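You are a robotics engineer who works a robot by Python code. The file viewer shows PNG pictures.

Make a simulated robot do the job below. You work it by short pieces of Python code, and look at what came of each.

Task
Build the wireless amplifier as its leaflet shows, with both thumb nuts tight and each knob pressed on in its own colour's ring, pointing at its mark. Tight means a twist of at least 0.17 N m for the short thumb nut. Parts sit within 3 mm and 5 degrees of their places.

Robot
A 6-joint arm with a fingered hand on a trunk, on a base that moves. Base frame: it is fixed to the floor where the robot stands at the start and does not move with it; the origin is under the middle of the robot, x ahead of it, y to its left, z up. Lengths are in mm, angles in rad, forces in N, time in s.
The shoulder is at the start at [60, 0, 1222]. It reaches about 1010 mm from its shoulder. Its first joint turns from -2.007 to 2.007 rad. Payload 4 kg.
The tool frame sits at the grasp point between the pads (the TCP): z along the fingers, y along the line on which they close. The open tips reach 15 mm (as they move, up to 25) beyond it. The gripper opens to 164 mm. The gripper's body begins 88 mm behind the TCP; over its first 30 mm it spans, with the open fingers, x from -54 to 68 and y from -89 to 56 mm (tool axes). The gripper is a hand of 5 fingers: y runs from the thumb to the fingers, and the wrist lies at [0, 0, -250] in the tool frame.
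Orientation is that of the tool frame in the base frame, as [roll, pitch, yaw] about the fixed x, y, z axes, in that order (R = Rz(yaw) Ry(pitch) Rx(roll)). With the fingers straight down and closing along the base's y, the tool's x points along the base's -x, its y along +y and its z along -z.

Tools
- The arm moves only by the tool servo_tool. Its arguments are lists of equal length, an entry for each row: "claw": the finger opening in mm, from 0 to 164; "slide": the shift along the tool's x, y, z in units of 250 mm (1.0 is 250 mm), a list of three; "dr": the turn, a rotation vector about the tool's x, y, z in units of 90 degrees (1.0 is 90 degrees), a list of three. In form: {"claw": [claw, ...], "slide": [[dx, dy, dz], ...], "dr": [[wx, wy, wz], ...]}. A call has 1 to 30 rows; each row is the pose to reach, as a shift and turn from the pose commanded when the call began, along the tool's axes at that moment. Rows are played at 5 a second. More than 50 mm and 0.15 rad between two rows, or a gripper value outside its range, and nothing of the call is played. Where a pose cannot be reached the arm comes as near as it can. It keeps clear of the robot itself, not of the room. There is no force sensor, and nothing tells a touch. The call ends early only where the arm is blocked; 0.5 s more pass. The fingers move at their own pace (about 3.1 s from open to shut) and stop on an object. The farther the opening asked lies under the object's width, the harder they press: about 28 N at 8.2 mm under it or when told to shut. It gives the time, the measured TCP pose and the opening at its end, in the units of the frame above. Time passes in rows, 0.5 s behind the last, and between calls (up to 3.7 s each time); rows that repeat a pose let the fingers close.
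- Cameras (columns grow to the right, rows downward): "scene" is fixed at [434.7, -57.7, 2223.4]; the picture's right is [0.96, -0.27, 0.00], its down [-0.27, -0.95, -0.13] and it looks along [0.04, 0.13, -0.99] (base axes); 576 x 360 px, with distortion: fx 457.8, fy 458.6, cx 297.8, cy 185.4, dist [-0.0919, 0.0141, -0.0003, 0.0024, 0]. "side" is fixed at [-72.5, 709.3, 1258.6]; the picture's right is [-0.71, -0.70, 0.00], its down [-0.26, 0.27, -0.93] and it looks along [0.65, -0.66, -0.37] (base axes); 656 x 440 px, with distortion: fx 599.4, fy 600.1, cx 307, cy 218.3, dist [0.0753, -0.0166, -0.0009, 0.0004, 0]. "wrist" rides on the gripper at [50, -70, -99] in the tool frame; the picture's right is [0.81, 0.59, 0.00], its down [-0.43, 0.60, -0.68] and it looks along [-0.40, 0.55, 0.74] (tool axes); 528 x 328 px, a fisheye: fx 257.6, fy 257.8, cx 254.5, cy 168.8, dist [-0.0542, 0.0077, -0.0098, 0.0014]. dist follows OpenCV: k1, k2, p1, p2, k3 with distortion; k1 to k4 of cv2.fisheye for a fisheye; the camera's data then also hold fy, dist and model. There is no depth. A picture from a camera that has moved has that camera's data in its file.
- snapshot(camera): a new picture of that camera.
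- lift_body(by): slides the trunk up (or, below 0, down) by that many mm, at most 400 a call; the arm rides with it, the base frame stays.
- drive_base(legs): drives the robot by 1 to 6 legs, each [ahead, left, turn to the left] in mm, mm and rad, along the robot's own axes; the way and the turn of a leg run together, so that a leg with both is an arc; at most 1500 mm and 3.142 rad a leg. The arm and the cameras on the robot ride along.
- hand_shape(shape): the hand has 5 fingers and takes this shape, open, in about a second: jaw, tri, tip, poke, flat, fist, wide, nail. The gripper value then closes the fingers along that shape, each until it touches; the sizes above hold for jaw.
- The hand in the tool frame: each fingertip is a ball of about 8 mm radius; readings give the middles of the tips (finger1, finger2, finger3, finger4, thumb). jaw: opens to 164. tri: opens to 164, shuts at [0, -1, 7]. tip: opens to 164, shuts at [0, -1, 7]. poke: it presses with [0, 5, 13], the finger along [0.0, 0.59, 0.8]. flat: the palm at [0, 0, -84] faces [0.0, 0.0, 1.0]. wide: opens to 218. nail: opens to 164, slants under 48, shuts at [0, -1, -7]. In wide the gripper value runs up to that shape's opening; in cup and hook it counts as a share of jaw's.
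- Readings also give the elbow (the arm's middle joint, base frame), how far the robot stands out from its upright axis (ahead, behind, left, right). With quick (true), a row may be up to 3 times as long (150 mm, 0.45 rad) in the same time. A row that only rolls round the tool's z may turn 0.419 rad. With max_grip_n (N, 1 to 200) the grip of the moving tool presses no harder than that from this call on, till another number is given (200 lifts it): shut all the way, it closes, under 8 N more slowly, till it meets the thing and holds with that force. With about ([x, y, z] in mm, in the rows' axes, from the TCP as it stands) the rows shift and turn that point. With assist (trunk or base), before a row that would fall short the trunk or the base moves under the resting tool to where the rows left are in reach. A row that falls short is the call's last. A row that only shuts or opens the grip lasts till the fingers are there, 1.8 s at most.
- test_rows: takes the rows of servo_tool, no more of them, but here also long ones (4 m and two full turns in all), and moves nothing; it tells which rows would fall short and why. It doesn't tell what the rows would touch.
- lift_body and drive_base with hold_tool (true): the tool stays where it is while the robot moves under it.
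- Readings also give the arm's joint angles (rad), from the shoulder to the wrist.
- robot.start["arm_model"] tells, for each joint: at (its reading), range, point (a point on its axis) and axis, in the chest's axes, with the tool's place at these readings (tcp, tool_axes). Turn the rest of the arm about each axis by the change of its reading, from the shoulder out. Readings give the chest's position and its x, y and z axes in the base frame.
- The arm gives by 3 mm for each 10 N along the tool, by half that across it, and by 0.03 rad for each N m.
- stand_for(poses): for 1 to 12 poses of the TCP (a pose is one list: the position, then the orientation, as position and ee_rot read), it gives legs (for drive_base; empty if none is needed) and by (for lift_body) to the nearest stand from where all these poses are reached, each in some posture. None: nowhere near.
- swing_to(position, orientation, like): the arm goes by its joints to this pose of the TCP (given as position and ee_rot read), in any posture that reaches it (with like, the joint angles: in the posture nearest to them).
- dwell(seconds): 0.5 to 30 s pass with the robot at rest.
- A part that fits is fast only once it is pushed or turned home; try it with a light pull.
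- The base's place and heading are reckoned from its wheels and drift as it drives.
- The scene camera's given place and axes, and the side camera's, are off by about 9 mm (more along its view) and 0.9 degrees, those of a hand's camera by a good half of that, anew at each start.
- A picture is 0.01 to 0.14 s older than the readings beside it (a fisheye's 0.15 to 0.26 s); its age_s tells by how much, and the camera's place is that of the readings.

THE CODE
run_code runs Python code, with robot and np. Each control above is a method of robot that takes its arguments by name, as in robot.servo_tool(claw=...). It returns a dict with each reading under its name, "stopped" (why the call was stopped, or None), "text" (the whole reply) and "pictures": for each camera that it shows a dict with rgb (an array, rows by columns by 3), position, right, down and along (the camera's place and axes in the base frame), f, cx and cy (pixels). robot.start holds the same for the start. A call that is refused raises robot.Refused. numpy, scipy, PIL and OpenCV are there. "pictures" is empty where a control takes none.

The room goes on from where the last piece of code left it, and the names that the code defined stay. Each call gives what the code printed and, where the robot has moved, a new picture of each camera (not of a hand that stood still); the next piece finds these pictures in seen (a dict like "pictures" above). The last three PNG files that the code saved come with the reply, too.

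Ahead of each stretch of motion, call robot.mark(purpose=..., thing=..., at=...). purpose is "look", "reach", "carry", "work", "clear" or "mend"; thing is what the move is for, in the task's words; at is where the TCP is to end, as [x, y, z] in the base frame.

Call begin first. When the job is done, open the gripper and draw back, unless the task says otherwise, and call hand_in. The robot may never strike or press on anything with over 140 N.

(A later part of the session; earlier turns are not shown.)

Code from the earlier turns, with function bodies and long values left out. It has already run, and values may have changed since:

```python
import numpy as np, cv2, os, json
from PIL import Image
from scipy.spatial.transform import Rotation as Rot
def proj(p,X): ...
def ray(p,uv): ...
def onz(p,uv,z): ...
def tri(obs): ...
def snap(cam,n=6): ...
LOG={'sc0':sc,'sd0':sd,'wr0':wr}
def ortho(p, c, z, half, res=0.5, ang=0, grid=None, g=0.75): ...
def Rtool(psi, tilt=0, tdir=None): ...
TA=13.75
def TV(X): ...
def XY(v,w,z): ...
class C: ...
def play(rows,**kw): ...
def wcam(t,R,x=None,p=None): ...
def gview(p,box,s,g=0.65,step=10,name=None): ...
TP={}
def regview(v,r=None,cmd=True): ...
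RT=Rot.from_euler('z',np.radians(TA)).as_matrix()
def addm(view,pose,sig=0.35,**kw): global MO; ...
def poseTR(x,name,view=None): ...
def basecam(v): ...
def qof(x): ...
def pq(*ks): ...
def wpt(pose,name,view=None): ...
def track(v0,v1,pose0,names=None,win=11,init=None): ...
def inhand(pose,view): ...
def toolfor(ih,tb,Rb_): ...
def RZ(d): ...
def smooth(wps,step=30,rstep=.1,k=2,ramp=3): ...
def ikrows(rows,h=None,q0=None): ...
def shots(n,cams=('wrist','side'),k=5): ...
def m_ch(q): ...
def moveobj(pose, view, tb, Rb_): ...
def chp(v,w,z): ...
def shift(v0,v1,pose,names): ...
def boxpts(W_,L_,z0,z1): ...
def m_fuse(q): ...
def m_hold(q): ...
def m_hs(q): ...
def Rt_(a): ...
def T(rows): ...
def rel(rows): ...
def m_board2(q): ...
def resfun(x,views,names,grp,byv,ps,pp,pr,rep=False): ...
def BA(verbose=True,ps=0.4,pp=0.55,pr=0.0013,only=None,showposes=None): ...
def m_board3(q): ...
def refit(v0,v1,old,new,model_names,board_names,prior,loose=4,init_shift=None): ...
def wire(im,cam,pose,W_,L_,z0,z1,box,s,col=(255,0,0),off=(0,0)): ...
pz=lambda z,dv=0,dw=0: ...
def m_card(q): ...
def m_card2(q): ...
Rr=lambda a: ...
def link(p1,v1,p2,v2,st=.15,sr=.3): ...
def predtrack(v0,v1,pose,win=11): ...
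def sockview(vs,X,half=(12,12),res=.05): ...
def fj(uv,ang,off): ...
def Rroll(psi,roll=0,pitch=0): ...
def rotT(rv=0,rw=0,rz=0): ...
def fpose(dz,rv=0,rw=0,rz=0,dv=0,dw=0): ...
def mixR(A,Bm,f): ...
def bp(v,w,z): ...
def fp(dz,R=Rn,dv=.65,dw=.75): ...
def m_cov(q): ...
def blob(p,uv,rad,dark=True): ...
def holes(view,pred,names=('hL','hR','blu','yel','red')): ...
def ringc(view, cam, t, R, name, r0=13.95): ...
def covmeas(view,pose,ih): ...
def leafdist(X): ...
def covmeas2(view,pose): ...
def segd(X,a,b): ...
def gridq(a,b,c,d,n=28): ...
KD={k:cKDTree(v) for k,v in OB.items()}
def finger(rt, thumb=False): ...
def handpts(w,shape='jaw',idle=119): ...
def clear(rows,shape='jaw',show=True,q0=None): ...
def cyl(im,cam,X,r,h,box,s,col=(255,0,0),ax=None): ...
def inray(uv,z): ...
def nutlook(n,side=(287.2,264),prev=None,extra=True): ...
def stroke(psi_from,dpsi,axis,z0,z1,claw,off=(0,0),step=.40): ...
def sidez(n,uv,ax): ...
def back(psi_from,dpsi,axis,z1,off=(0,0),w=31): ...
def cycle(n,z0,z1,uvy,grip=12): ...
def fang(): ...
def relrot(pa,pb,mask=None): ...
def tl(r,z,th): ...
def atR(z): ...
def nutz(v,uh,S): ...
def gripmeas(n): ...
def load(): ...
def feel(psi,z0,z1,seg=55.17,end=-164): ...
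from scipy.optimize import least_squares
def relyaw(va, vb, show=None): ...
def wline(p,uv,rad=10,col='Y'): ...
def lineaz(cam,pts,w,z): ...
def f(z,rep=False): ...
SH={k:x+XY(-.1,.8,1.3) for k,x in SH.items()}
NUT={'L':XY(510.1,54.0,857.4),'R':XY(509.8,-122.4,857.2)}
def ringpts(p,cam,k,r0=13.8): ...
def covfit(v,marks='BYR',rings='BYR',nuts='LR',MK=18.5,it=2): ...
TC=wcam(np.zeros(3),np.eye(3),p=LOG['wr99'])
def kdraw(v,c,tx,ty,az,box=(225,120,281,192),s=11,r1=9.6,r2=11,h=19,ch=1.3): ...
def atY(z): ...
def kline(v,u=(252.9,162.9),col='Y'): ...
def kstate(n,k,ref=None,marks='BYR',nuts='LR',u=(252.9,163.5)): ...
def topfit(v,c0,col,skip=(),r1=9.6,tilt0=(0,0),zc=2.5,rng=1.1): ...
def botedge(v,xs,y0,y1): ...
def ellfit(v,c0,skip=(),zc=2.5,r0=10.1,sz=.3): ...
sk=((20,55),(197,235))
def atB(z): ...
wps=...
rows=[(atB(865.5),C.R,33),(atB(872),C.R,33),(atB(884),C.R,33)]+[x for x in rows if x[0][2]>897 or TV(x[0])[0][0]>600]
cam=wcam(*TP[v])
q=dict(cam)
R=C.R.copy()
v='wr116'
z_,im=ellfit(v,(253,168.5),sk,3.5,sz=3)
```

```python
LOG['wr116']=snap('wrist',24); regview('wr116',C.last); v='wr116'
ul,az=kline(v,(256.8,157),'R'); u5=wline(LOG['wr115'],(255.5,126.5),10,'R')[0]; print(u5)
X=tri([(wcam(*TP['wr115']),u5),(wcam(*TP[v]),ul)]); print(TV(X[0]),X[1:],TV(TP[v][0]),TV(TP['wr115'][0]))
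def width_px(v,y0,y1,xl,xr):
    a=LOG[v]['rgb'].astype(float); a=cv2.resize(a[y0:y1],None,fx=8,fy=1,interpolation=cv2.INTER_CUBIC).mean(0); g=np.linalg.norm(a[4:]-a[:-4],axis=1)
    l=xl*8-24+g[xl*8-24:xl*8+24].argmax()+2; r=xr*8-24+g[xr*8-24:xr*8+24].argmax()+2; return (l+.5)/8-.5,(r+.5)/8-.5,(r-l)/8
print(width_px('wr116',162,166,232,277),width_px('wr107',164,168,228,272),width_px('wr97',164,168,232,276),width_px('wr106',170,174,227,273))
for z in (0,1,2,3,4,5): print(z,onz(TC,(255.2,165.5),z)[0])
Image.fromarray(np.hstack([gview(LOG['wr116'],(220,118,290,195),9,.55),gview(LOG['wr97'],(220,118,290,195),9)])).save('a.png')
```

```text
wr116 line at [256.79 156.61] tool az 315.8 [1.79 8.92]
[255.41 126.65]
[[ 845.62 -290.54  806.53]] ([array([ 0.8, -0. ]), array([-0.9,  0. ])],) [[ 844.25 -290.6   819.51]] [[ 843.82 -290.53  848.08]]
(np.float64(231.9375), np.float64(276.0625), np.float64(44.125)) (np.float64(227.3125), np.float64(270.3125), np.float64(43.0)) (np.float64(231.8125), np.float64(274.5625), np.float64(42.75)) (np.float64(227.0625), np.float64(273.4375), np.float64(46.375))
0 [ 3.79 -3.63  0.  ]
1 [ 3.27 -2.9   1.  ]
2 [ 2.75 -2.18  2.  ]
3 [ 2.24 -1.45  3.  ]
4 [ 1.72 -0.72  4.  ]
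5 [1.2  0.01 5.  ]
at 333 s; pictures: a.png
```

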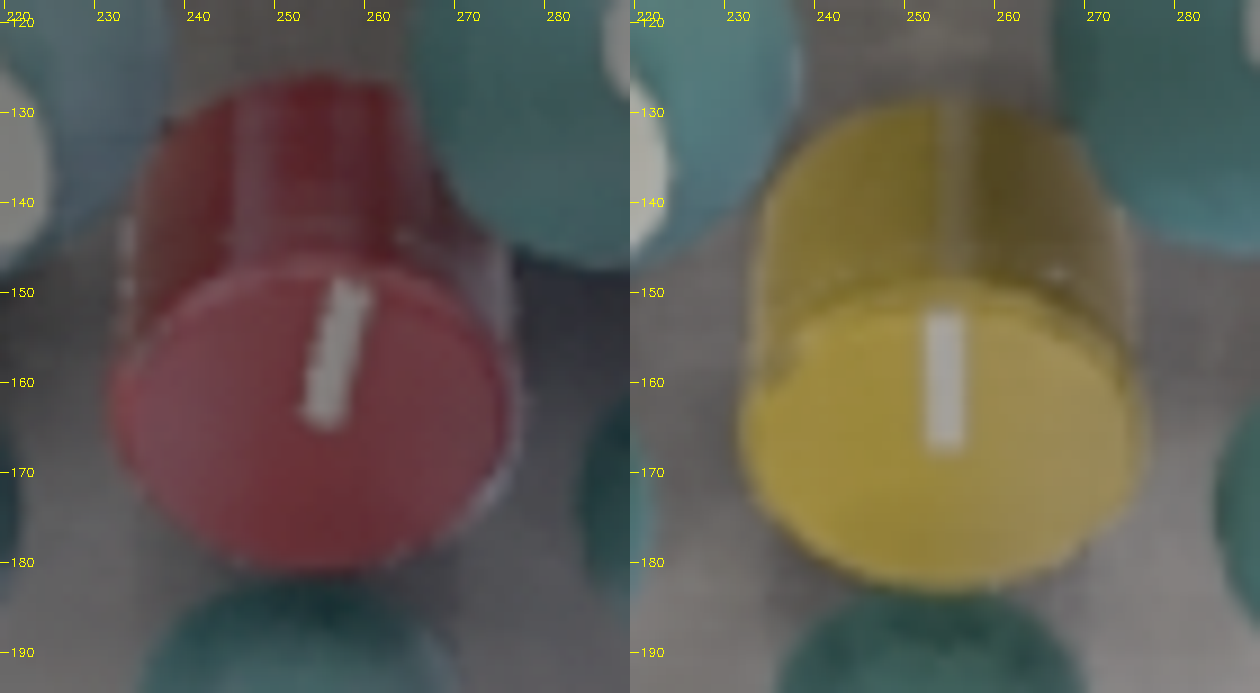

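```python
p1=XY(844.1,-288.0,821.3)
r=play([(p1,R,31),(p1,R,28),(p1,R,0),(p1,R,0)],max_grip_n=12); fang()
shots(117,k=16); ul,az=kline('wr117',(255,161),'R')
Image.fromarray(np.hstack([gview(LOG['wr117'],(220,118,290,195),9,.55),gview(LOG['wr99'],(220,118,290,195),9)])).save('a.png')
psiR=az-90+TA-360; print('final psi',psiR)
```

```text
t 334.6 cmd [ 844.1 -288.   821.3] psi -23.2 | err [ 0.63 -0.96  0.1 ] rot [ 0.06  0.36 -0.4 ] w 16.3 q [0.12, 1.527, 0.0, 0.878, 0.002, 0.74, 0.286] chest z 1369.3
ang [-6.2 -0.3  1.  -1.7 -1.5] mean -1.7 r [15.4 15.9 16.8 16.4 15.6] z [5.6 5.2 6.3 6.3 6.7]
wr117 line at [252.82 160.62] tool az 312.4 [1.67 8.9 ]
final psi -123.89604907173498
at 335 s; pictures: scene, wrist, side, a.png
```

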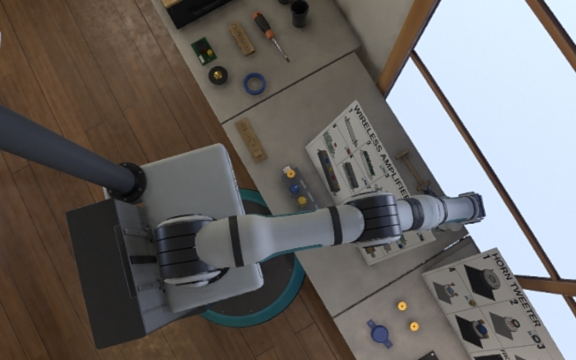

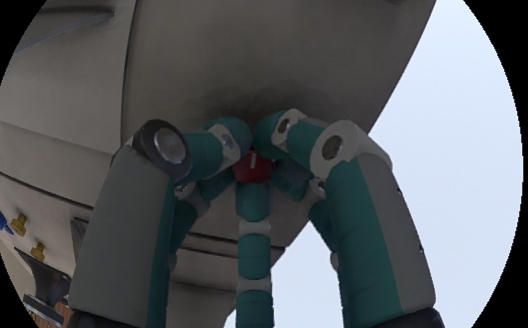

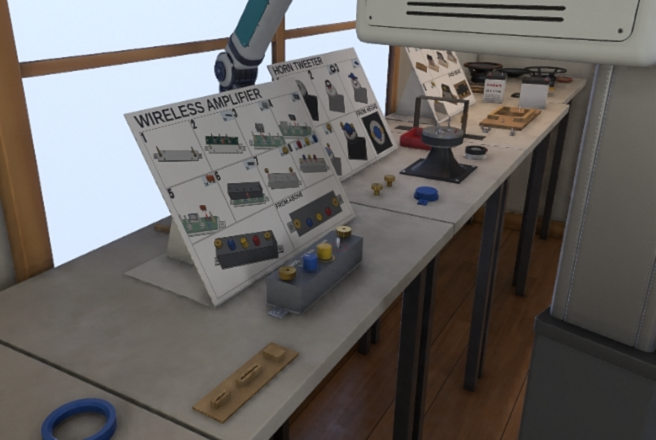

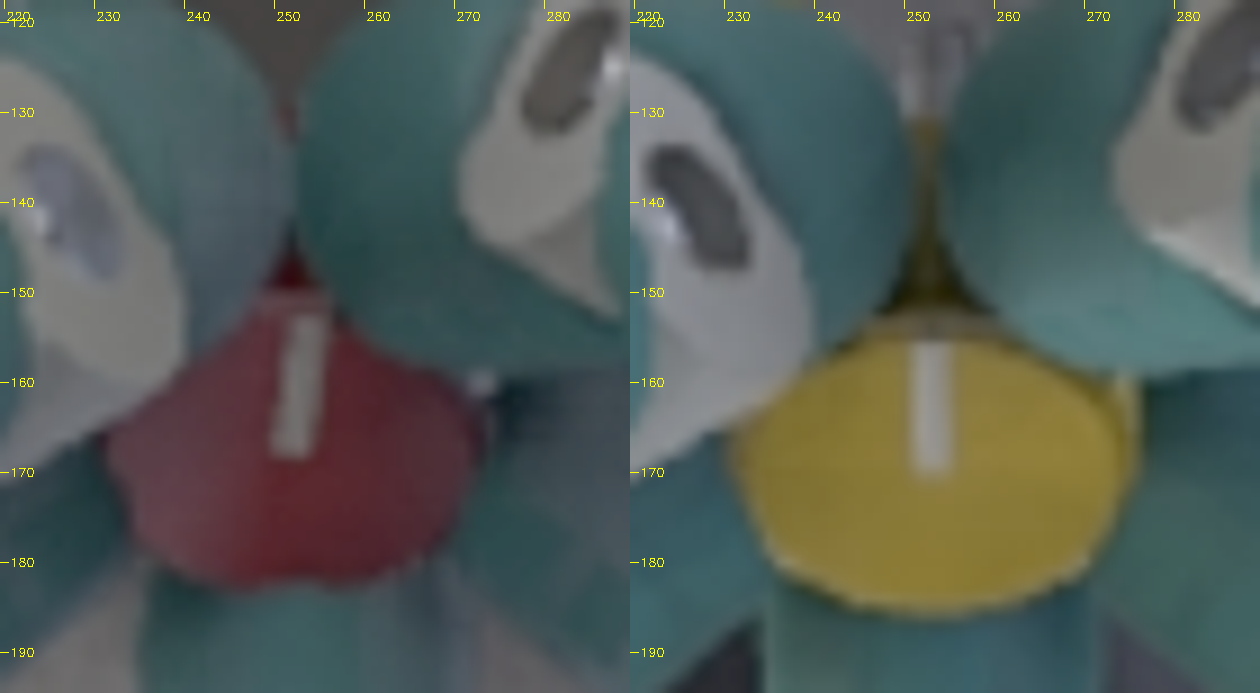

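```python
robot.mark(purpose='carry',thing='red knob',at=list(XY(498.1,-79,888)))
r=play([(XY(844.1-.15*d,-288.0,821.3+d),R,0) for d in (4,12,20,23)]); fang()
shots(118,k=12); ul,az=kline('wr118',(253,161),'R')
Image.fromarray(np.hstack([gview(LOG['wr117'],(220,118,290,195),9,.55),gview(LOG['wr118'],(220,118,290,195),9,.55)])).save('a.png')
```

```text
t 335.7 cmd [ 840.65 -288.    844.3 ] psi -23.2 | err [0.24 0.18 0.9 ] rot [ 0.15  0.29 -0.4 ] w 16.2 q [0.122, 1.447, 0.0, 0.974, 0.002, 0.723, 0.284] chest z 1369.4
ang [-3.9 -0.3  1.  -3.4 -1.5] mean -1.6 r [14.8 15.9 16.8 16.2 15.6] z [6.3 5.2 6.3 6.3 6.7]
wr118 line at [253.03 161.41] tool az 312.9 [1.72 8.55]
at 336 s; pictures: scene, wrist, side, a.png
```

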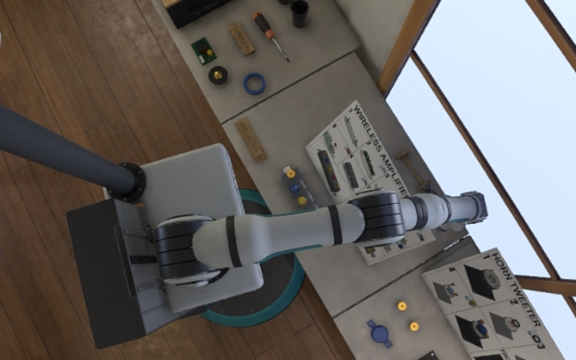

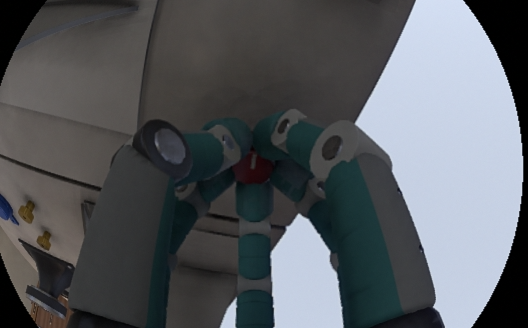

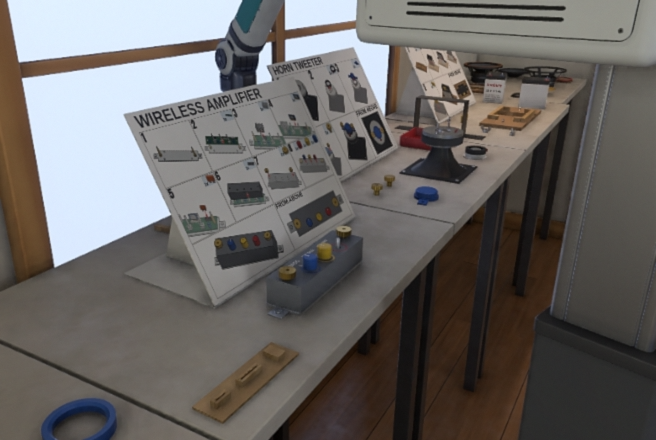

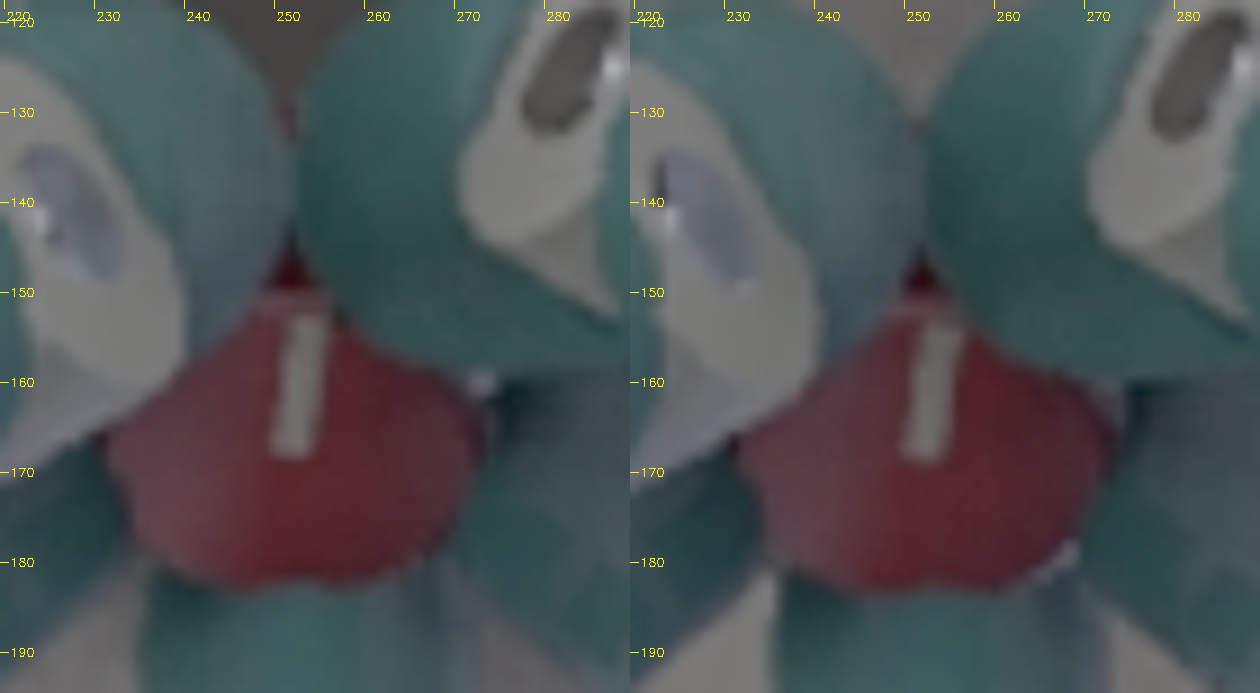

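```python
wps=[(XY(836,-289,895),Rtool(-23.25),0),(XY(824,-290,960),Rtool(-24),0),(XY(820,-289,1045),Rtool(-28),0),(XY(792,-280,1120),Rtool(-38),0),(XY(690,-240,1140),Rtool(-58),0),(XY(590,-170,1112),Rtool(-80),0),(XY(525,-108,1020),Rtool(-104),0),(XY(501,-82,930),Rtool(-121),0),(XY(498.0,-79.6,888),Rtool(-123.4),0)]
rows=smooth(wps,step=38,rstep=.14)
print(len(rows),T(rows)); m=clear(rows,'jaw',True)
kb=np.array([p_+R_@np.array([0,0,24]) for p_,R_,w_ in rows]); print('knob to leaflet',KD['leaf'].query(kb@RT)[0].min()-11)
r=play(rows); fang()
```

```text
24 every row is in reach
[ 840. -288.  854.] psi -23 w 6 rail 6 pt 92 q [ 0.12  1.43 -0.    0.99 -0.    0.72  0.28]
[ 838. -289.  872.] psi -23 w 0 rail 8 pt 92 q [ 0.12  1.38  0.    1.05 -0.    0.72  0.28]
[ 835. -289.  900.] psi -23 w 0 rail 15 pt 92 q [ 0.13  1.3  -0.    1.12 -0.    0.72  0.28]
[ 828. -290.  937.] psi -24 w 0 glass 24 pt 77 q [ 0.13  1.2   0.    1.22 -0.    0.73  0.28]
[ 824. -290.  974.] psi -25 w 0 rail 25 pt 77 q [ 0.13  1.11 -0.    1.29 -0.    0.75  0.29]
[ 822. -289. 1012.] psi -26 w 0 rail 23 pt 77 q [ 0.13  1.02  0.    1.33 -0.    0.78  0.32]
[ 817. -288. 1048.] psi -29 w 0 glass 36 pt 77 q [ 0.13  0.94 -0.    1.38 -0.    0.82  0.36]
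[ 806. -284. 1084.] psi -33 w 0 leaf 44 pt 49 q [ 0.14  0.85  0.    1.45 -0.    0.84  0.44]
[ 789. -279. 1114.] psi -38 w 0 leaf 49 pt 45 q [ 0.14  0.76  0.    1.53 -0.    0.85  0.52]
[ 759. -267. 1126.] psi -44 w 0 leaf 46 pt 45 q [ 0.14  0.66  0.    1.66 -0.    0.82  0.64]
[ 725. -254. 1133.] psi -51 w 0 leaf 52 pt 0 q [ 0.14  0.57  0.    1.81 -0.    0.77  0.75]
[ 691. -239. 1137.] psi -58 w 0 leaf 60 pt 15 q [ 0.14  0.48 -0.    1.94 -0.    0.72  0.87]
[ 661. -219. 1132.] psi -64 w 0 leaf 71 pt 0 q [ 0.12  0.42 -0.    2.06 -0.    0.66  1.  ]
[ 631. -198. 1123.] psi -71 w 0 leaf 88 pt 2 q [ 0.1   0.37 -0.    2.17 -0.    0.6   1.14]
[ 601. -178. 1114.] psi -78 w 0 leaf 106 pt 4 q [ 0.08  0.32  0.    2.28 -0.    0.54  1.28]
[ 578. -158. 1095.] psi -84 w 0 leaf 116 pt 4 q [ 0.04  0.33  0.    2.36 -0.    0.45  1.43]
[ 559. -140. 1068.] psi -91 w 0 leaf 120 pt 4 q [ 0.01  0.37  0.    2.42 -0.    0.35  1.58]
[ 540. -122. 1041.] psi -98 w 0 leaf 124 pt 4 q [-0.03  0.43 -0.    2.47 -0.    0.24  1.75]
[ 524. -107. 1012.] psi -105 w 0 leaf 119 pt 88 q [-0.07  0.51  0.    2.5  -0.    0.13  1.91]
[514. -96. 978.] psi -112 w 0 leaf 107 pt 88 q [-0.1   0.63  0.    2.49 -0.01  0.02  2.06]
[505. -86. 943.] psi -119 w 0 leaf 96 pt 88 q [-0.13  0.76 -0.    2.47  0.   -0.09  2.2 ]
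[500. -82. 916.] psi -122 w 0 leaf 85 pt 88 q [-0.15  0.86  0.    2.44  0.   -0.15  2.27]
[499. -80. 897.] psi -123 w 0 leaf 77 pt 88 q [-0.15  0.92  0.    2.41  0.   -0.19  2.29]
[498. -80. 888.] psi -123 w 0 leaf 73 pt 88 q [-0.15  0.96 -0.    2.39  0.   -0.2   2.31]
knob to leaflet 34.51975195150818
t 340.9 cmd [498.  -79.6 888. ] psi -123.4 | err [ 0.7  -1.56 -1.4 ] rot [-0.02  0.19 -0.18] w 16.2 q [-0.152, 0.953, 0.0, 2.389, -0.012, -0.199, 2.318] chest z 1369.7
ang [-3.9 -1.6  1.  -3.4 -1.5] mean -1.9 r [14.8 14.9 16.8 16.2 15.6] z [6.3 6.6 6.3 6.3 6.7]
at 341 s; pictures: scene, wrist, side
```

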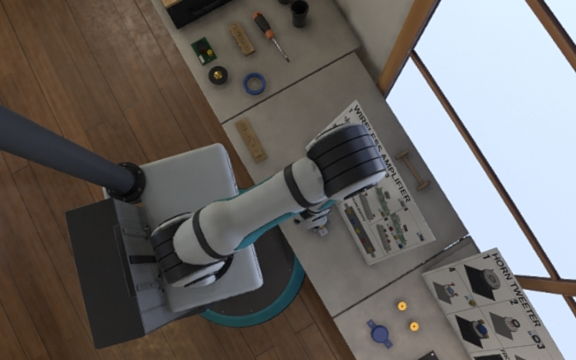

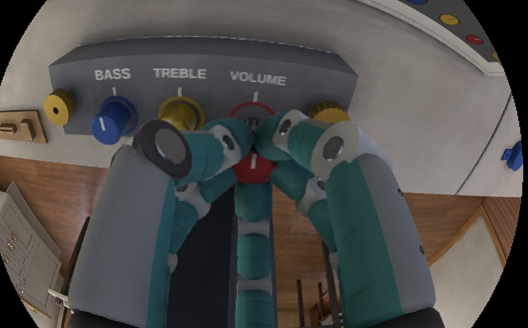

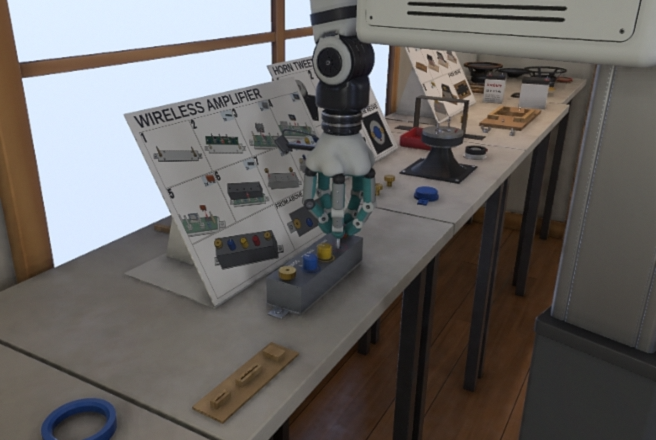

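```python
shots(119,k=24); v='wr119'
gview(LOG[v],(30,60,370,220),4,name='a.png')
ul,az=kline(v,(253,161),'R')
t,R_,cam=covfit(v,MK=17.95,nuts='L',rings='R')
z_,im=ellfit(v,(251.8,169),sk,3.8)
a=gview(LOG[v],(224,110,280,192),11); b=gview(LOG['sd119'],(310,205,365,260),16)
b=np.pad(b,((0,a.shape[0]-b.shape[0]),(0,0),(0,0))); Image.fromarray(np.hstack([a,b])).save('b.png')
```

```text
wr119 line at [253.08 162.22] tool az 311.3 [1.79 7.8 ]
pts [-0.04  0.11  0.07  0.08  0.03  0.33 -0.02  0.09] rings [(22, np.float64(-0.08), np.float64(0.05))]
wr119 tcp [497.57 -80.38 887.93] -cmd [-0.43 -0.78 -0.07] psi -123.27 tilt [ -0.15   0.19 -57.3 ] sd [0.29 0.22 0.47 0.22 0.2  0.15]
wr119 centre [-0.94  0.61  3.75] uv [252.39 169.9 ] tilt [-0.8  1. ] lateral 1.3 r 9.86 n 42 med 1.09
at 341 s; pictures: a.png, b.png
```

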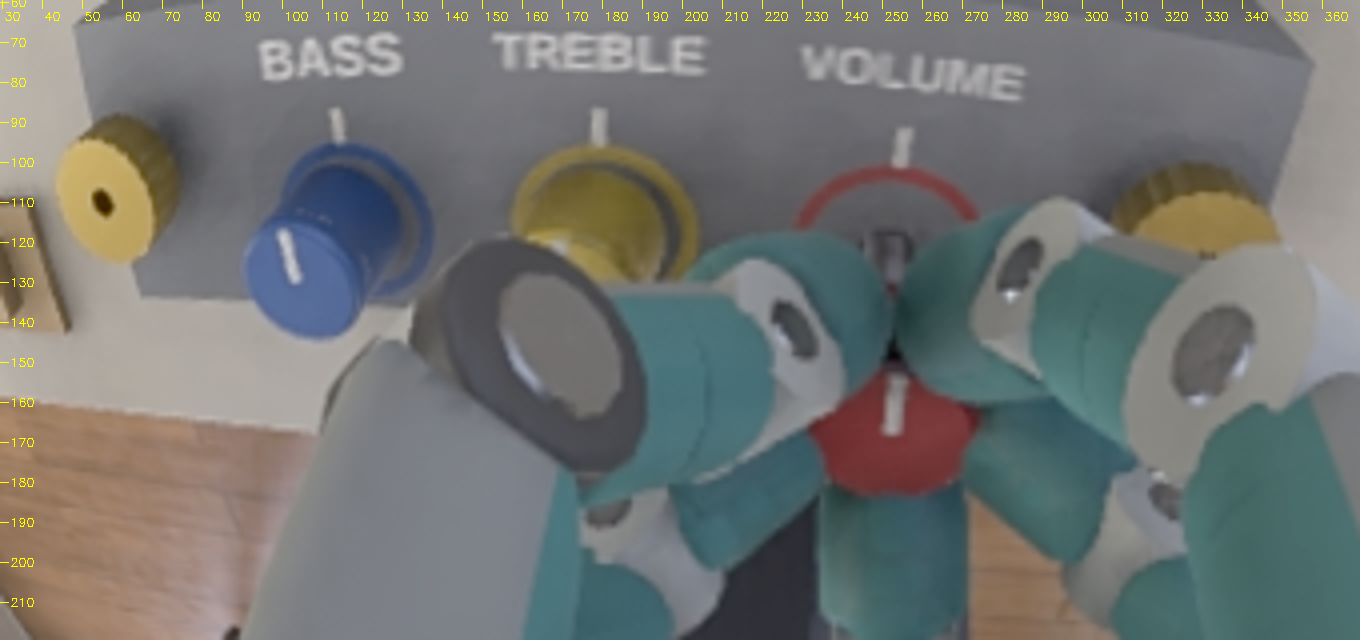

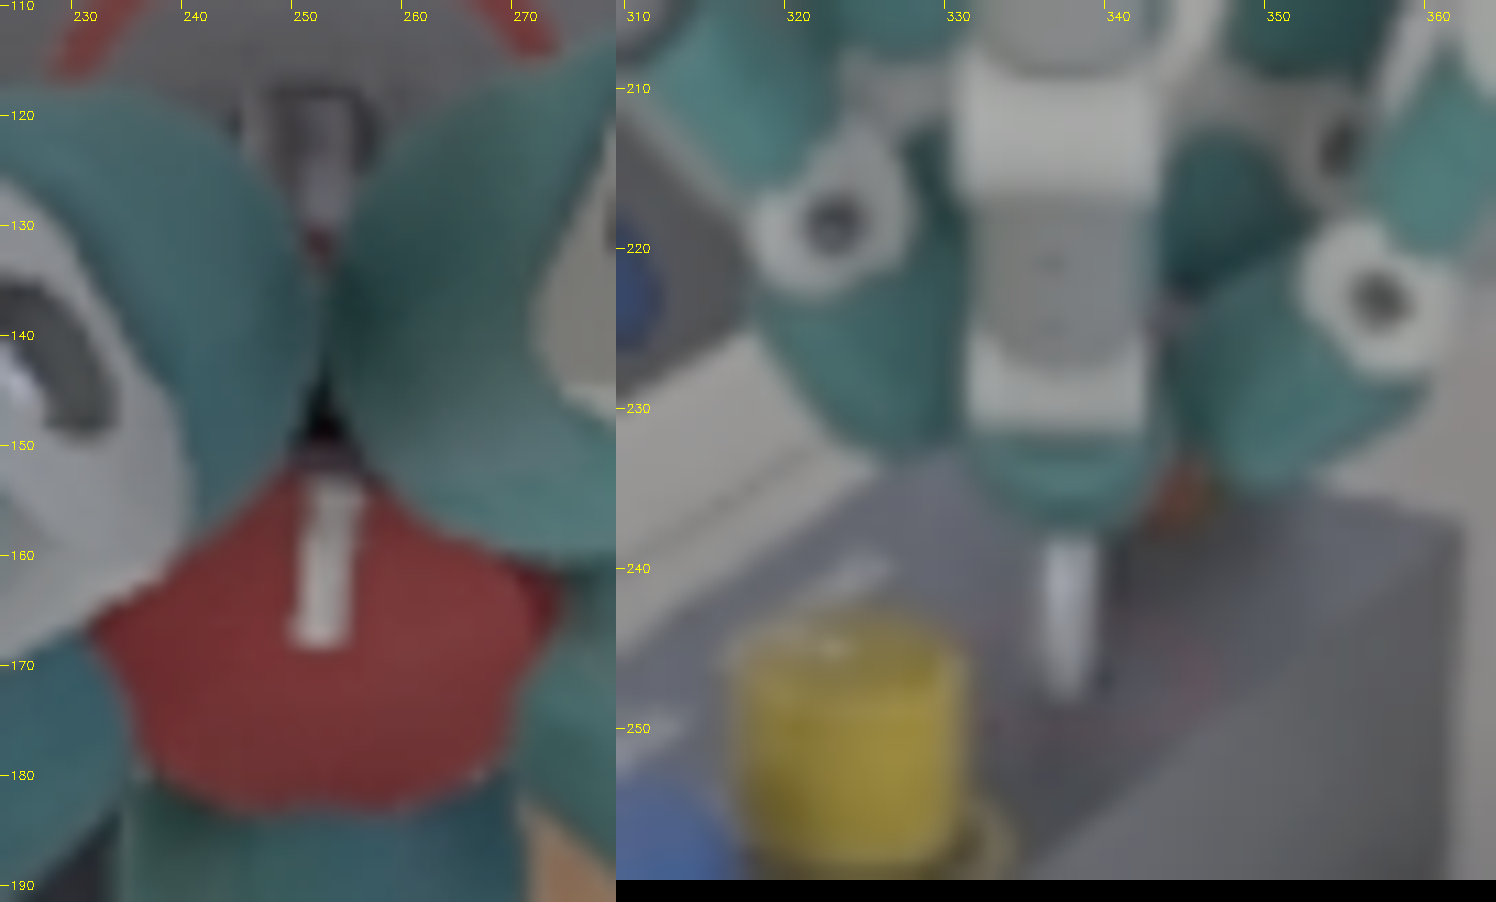

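```python
top=onz(TC,(252.2,168.9),4.2)[0]; bt=top+np.array([np.cos(np.radians(126)),np.sin(np.radians(126)),0])*.9+[0,0,19]
bot=t+R_@bt; tgt=SH['R']+XY(0,.2,0); d=tgt-bot; print(top,TV(bot),TV(tgt),TV(d))
pR=C.p+np.r_[d[:2],0]; R=Rtool(-124.1)
def atK(z): return np.r_[pR[:2],z]
r=play([(atK(887),R,0),(atK(885.5),R,0),(atK(885.5),R,0)])
shots(120,k=16); t,R_,cam=covfit('wr120',MK=17.95,nuts='L',rings='R'); bot=t+R_@bt; print('bottom',TV(bot),'to go',TV(tgt-bot))
gview(LOG['sd120'],(310,205,365,260),16,name='a.png')
```

```text
[-0.87  0.35  4.2 ] [[495.77 -80.02 864.74]] [[498.13 -78.68 859.81]] [[ 2.36  1.34 -4.93]]
t 342.3 cmd [500.36 -78.26 885.5 ] psi -124.1 | err [ 0.4  -1.65  0.5 ] rot [0.07 0.26 0.01] w 16.3 q [-0.157, 0.96, 0.0, 2.382, -0.009, -0.197, 2.328] chest z 1369.7
pts [-0.04 -0.01  0.04  0.41 -0.02  0.45 -0.01 -0.04] rings [(15, np.float64(-0.11), np.float64(0.07))]
wr120 tcp [499.42 -78.23 885.37] -cmd [-0.95  0.03 -0.13] psi -124.02 tilt [ -0.29   0.13 -57.3 ] sd [0.28 0.18 0.41 0.17 0.2  0.13]
bottom [[497.56 -77.87 862.18]] to go [[ 0.57 -0.81 -2.38]]
at 342 s; pictures: scene, wrist, side, a.png
```

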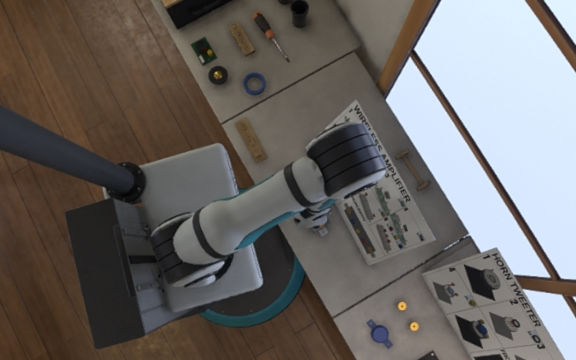

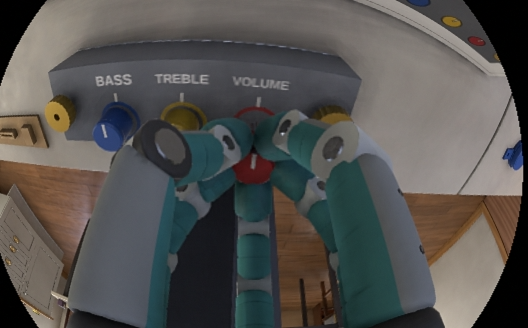

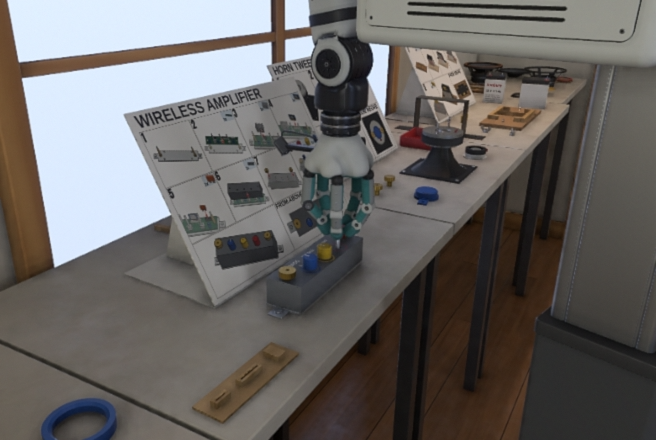

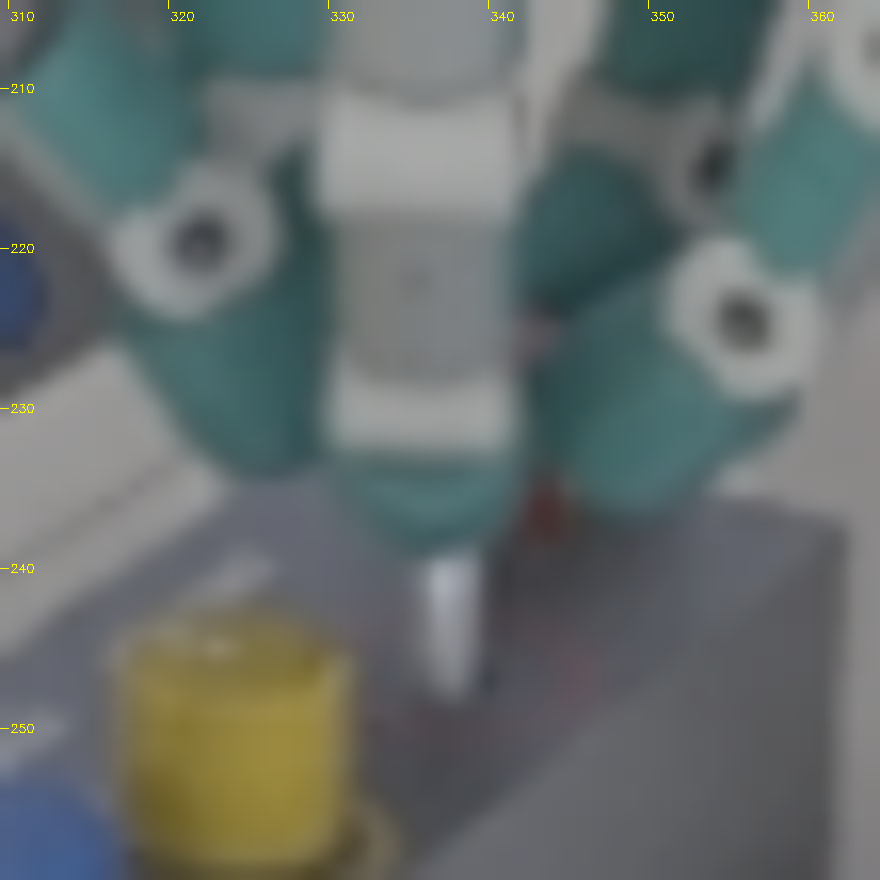

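```python
pR=pR+XY(.25,-.55,0)
r=play([(atK(z),R,0) for z in (884.5,883,881.5,880,878.5,878,878)]); fang()
kstate(121,'R',nuts='L',u=(253,162))
a=gview(LOG['wr120'],(210,110,300,210),7); b=gview(LOG['wr121'],(210,110,300,210),7)
Image.fromarray(np.hstack([a,b])).save('a.png')
```

```text
t 343.8 cmd [500.61 -78.81 878.  ] psi -124.1 | err [-0.66 -1.01 -0.3 ] rot [0.16 0.34 0.01] w 16.3 q [-0.154, 0.984, 0.0, 2.365, -0.014, -0.204, 2.328] chest z 1369.7
ang [-3.9 -0.2  1.  -3.4 -1.5] mean -1.6 r [14.8 16.1 16.8 16.2 15.6] z [6.3 6.5 6.3 6.3 6.7]
pts [-0.05 -0.04  0.03  0.03 -0.02  0.11  0.06 -0.08] rings []
wr121 tcp [499.7  -79.72 877.65] -cmd [-0.91 -0.91 -0.35] psi -124.19 tilt [ -0.33   0.07 -57.3 ] sd [0.3  0.17 0.44 0.19 0.2  0.14]
wr121 line at [252.86 162.06] tool az 312.9 [1.77 8.35]
   cmd z 878.0 give -0.3  knob top 873.43  (v,w) [503.3 -79.2] pointer -0.9
at 344 s; pictures: scene, wrist, side, a.png
```

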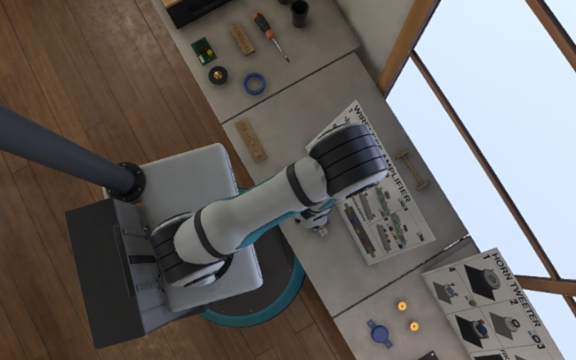

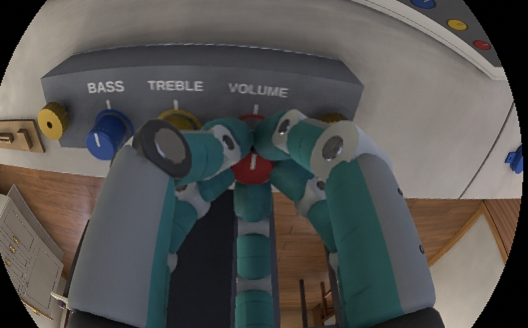

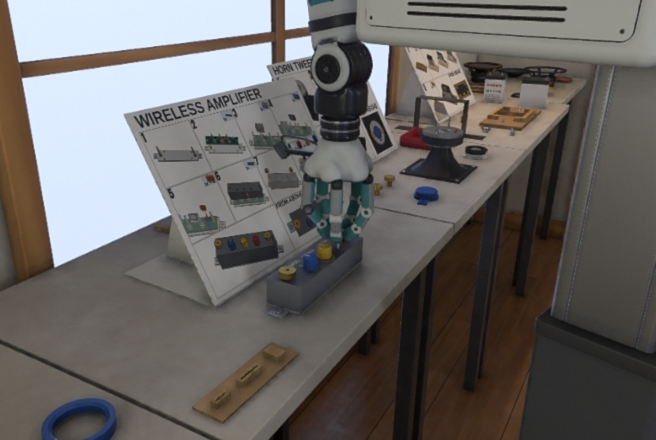

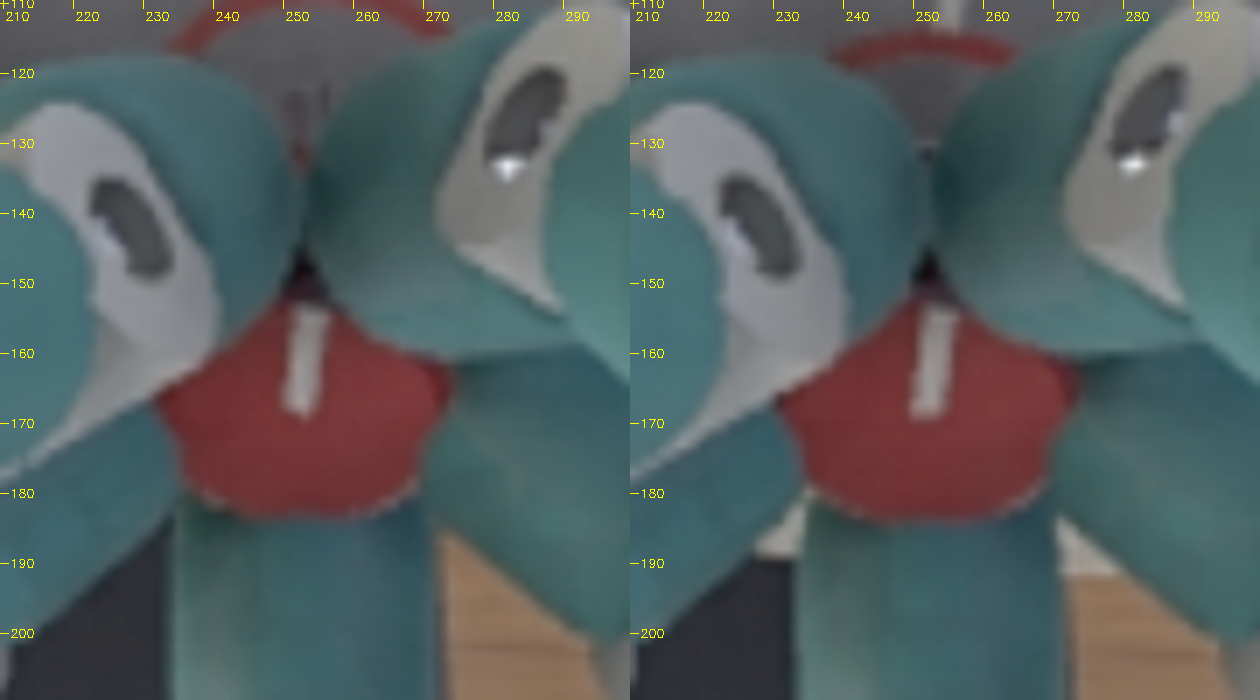

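```python
pR=pR+XY(-.6,.3,0); R=Rtool(-123.8)
robot.mark(purpose='work',thing='red knob',at=list(atK(859.3)))
r=play([(atK(z),R,0) for z in (876,873.5,871,868.5,866,863.5,861,859.3,859.3)]); fang()
kstate(122,'R',marks='B',nuts='L',u=(253,163.5))
a=gview(LOG['wr121'],(210,105,300,205),7); b=gview(LOG['wr122'],(210,105,300,205),7)
Image.fromarray(np.hstack([a,b])).save('a.png')
```

```text
t 345.7 cmd [500.01 -78.51 859.3 ] psi -123.8 | err [-0.22 -1.99  6.8 ] rot [ 0.07  0.26 -0.41] w 17.5 q [-0.157, 1.028, 0.0, 2.34, -0.009, -0.225, 2.328] chest z 1369.5
ang [-3.9  3.7  1.   1.4 -1.5] mean 0.2 r [14.8 14.4 16.8 15.7 15.6] z [6.3 5.3 6.3 6.7 6.7]
pts [-0.07  0.01  0.03  0.04] rings []
wr122 tcp [498.8  -78.97 864.92] -cmd [-1.21 -0.46  5.62] psi -124.11 tilt [ -0.25   0.11 -57.3 ] sd [0.71 0.54 0.85 0.2  0.2  0.19]
wr122 line at [253.64 165.13] tool az 311.9 [1.91 9.03]
   cmd z 859.3 give 5.6  knob top 863.80  (v,w) [503.2 -78.7] pointer 0.3
at 346 s; pictures: scene, wrist, side, a.png
```

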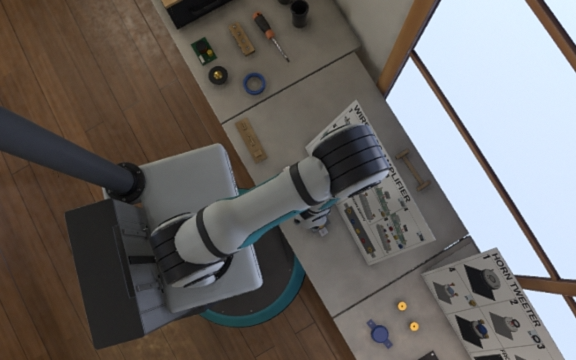

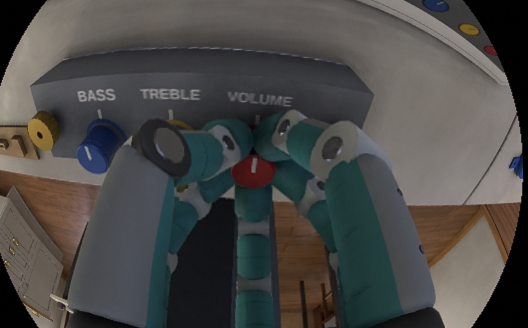

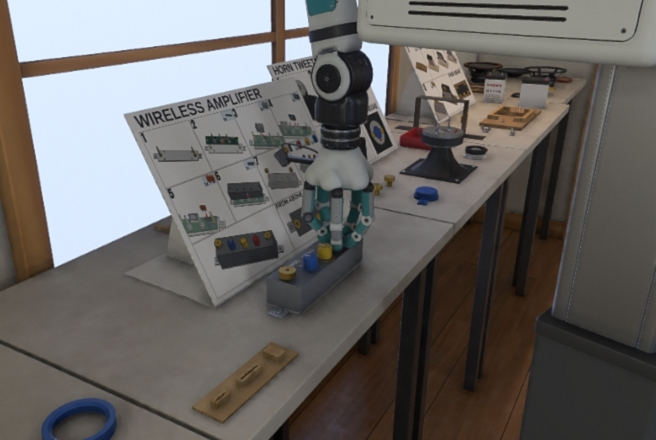

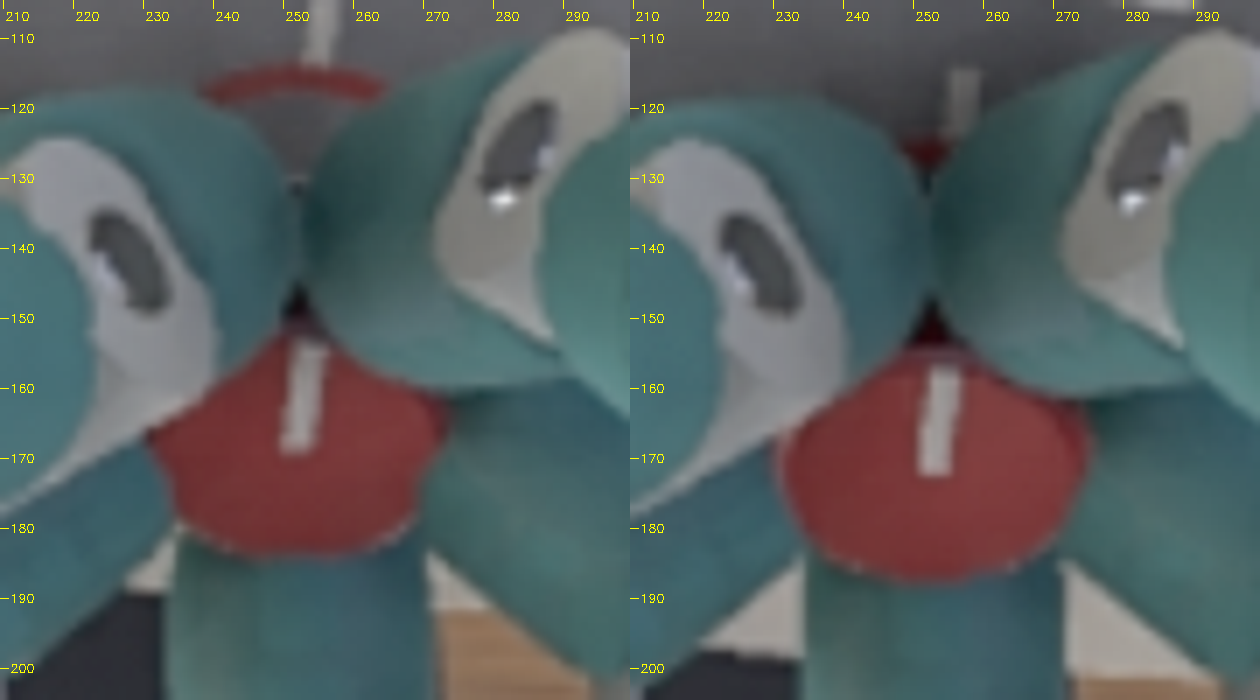

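```python
r=play([(atK(z),R,0) for z in (862,865,867.3,868.2,868.2)]); fang()
kstate(123,'R',marks='B',nuts='L',u=(253.5,164))
```

```text
t 346.8 cmd [500.01 -78.51 868.2 ] psi -123.8 | err [-0.13 -0.37  1.6 ] rot [ 0.07  0.26 -0.41] w 17.5 q [-0.159, 1.016, 0.0, 2.347, -0.009, -0.222, 2.33] chest z 1369.8
ang [-2.   2.7  1.   1.4 -1.5] mean 0.3 r [14.  15.3 16.8 15.7 15.6] z [6.3 5.8 6.3 6.7 6.7]
pts [-0.06  0.09  0.14 -0.1 ] rings []
wr123 tcp [499.59 -79.33 867.7 ] -cmd [-0.42 -0.82 -0.5 ] psi -124.09 tilt [ -0.24   0.01 -57.3 ] sd [0.68 0.52 0.88 0.22 0.2  0.18]
wr123 line at [253.22 164.02] tool az 311.8 [1.84 8.34]
   cmd z 868.2 give -0.5  knob top 864.97  (v,w) [503.2 -79. ] pointer 0.4
at 347 s; pictures: scene, wrist, side
```

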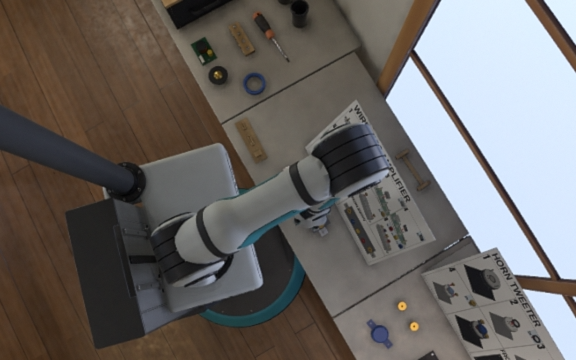

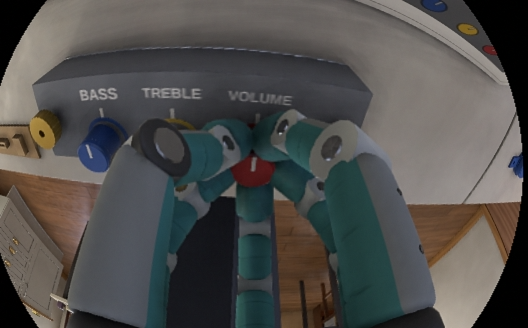

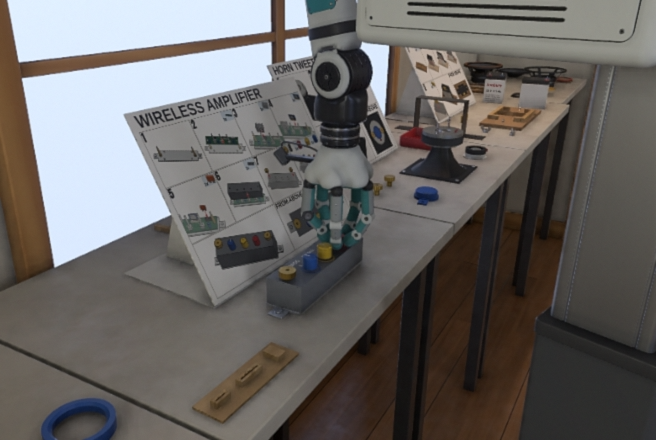

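```python
def relcov(va,ta,Ra,vb):
    ca=wcam(ta,Ra); ga=cv2.cvtColor(LOG[va]['rgb'],cv2.COLOR_RGB2GRAY); gb=cv2.cvtColor(LOG[vb]['rgb'],cv2.COLOR_RGB2GRAY)
    pts=cv2.goodFeaturesToTrack(ga,600,.005,3)[:,0]; X=onz(ca,pts,843.65); Tc=TV(X); on=(Tc[:,0]>515)&(Tc[:,0]<536)&(abs(Tc[:,1]+35.3)<65)&(pts[:,1]<113)
    pts,X=pts[on],X[on]; q,st,e=cv2.calcOpticalFlowPyrLK(ga,gb,pts.reshape(-1,1,2),None,winSize=(9,9),maxLevel=2); q=q[:,0]; ok=st[:,0]==1
    X=np.vstack([X[ok],onz(ca,blob(LOG[va],proj(ca,NUT['L'][None])[0],7)[0],857.4)]); q=np.vstack([q[ok],blob(LOG[vb],proj(ca,NUT['L'][None])[0],7)[0]])
    f=lambda z:np.r_[(proj(wcam(ta+z[:3],Rot.from_rotvec(z[3:]/57.3).as_matrix()@Ra),X)-q).ravel()/.2,z[3:]/.15]
    s=least_squares(f,np.zeros(6),loss='soft_l1'); z=s.x; t=ta+z[:3]; R=Rot.from_rotvec(z[3:]/57.3).as_matrix()@Ra; cam=wcam(t,R)
    ul,az=kline(vb,(253.3,164),'R'); d=ray(cam,ul)[0]; o=np.array(cam['position']); S=SH['R']+XY(5.1,0,0); kk=((S-o)[:2]@d[:2])/(d[:2]@d[:2]); Xk=o+kk*d
    print('   n',ok.sum(),'tcp',TV(t)[0],'knob top %.2f'%Xk[2])
t2,R2,_=covfit('wr122',marks='B',nuts='L',rings='',MK=17.95)
relcov('wr122',t2,R2,'wr122'); relcov('wr122',t2,R2,'wr123')
r=play([(atK(z),R,0) for z in (869.5,870.2,870.2)]); fang()
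shots(124,k=16); relcov('wr122',t2,R2,'wr124')
```

```text
pts [-0.07  0.01  0.03  0.04] rings []
wr122 tcp [498.8  -78.97 864.92] -cmd [-1.21 -0.46 -3.28] psi -124.11 tilt [ -0.25   0.11 -57.3 ] sd [0.71 0.54 0.85 0.2  0.2  0.19]
wr122 line at [253.64 165.13] tool az 311.9 [1.91 9.03]
   n 74 tcp [498.8  -78.97 864.92] knob top 863.80
wr123 line at [253.22 164.02] tool az 311.8 [1.84 8.34]
   n 74 tcp [499.24 -78.8  866.86] knob top 864.46
t 347.5 cmd [500.01 -78.51 870.2 ] psi -123.8 | err [ 0.33 -0.99  0.3 ] rot [ 0.07  0.26 -0.29] w 17.5 q [-0.157, 1.011, 0.0, 2.351, -0.01, -0.216, 2.328] chest z 1368.2
ang [-6.9  2.7  1.  -2.  -1.5] mean -1.3 r [14.2 15.3 16.8 16.6 15.6] z [6.7 5.8 6.3 6.  6.7]
wr124 line at [252.29 163.81] tool az 313.0 [1.86 8.87]
   n 74 tcp [499.21 -78.6  868.86] knob top 866.32
at 348 s; pictures: scene, wrist, side
```

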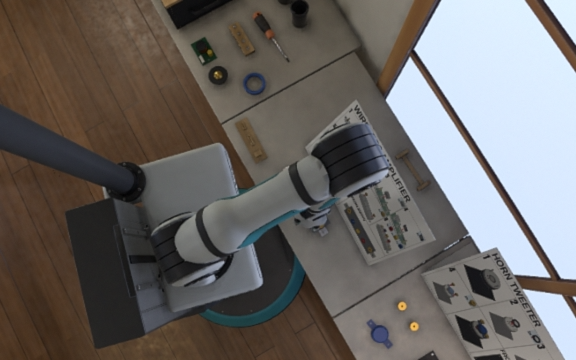

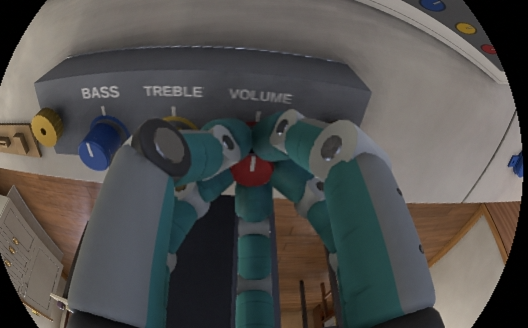

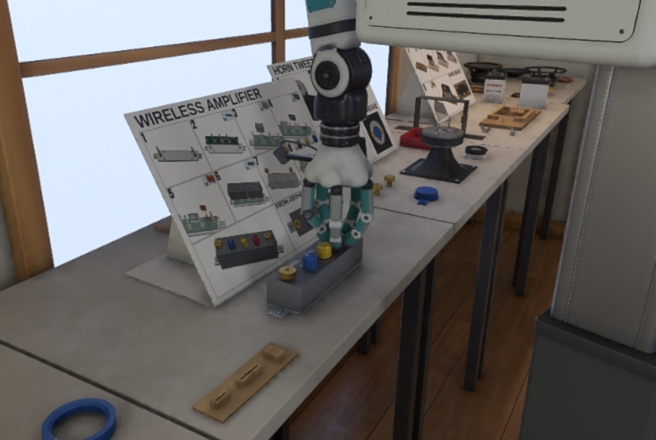

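```python
robot.mark(purpose='work',thing='red knob',at=list(atK(856)))
r=play([(atK(z),R,0) for z in (869,867,865,864,864)],max_grip_n=20); fang()
shots(125,k=16); relcov('wr122',t2,R2,'wr125')
a=gview(LOG['wr124'],(210,105,300,205),7); b=gview(LOG['wr125'],(210,105,300,205),7)
Image.fromarray(np.hstack([a,b])).save('a.png')
```

```text
t 348.6 cmd [500.01 -78.51 864.  ] psi -123.8 | err [ 0.91 -0.72  2.4 ] rot [ 0.07  0.26 -0.41] w 17.5 q [-0.157, 1.026, 0.0, 2.34, -0.009, -0.223, 2.328] chest z 1369.6
ang [-2.2  0.6 -3.6  0.4 -2. ] mean -1.3 r [13.6 14.3 16.8 15.8 14.2] z [5.1 5.7 6.6 6.1 4.2]
wr125 line at [253.2  165.62] tool az 311.0 [1.86 8.68]
   n 74 tcp [499.33 -79.15 864.93] knob top 863.58
at 349 s; pictures: scene, wrist, side, a.png
```

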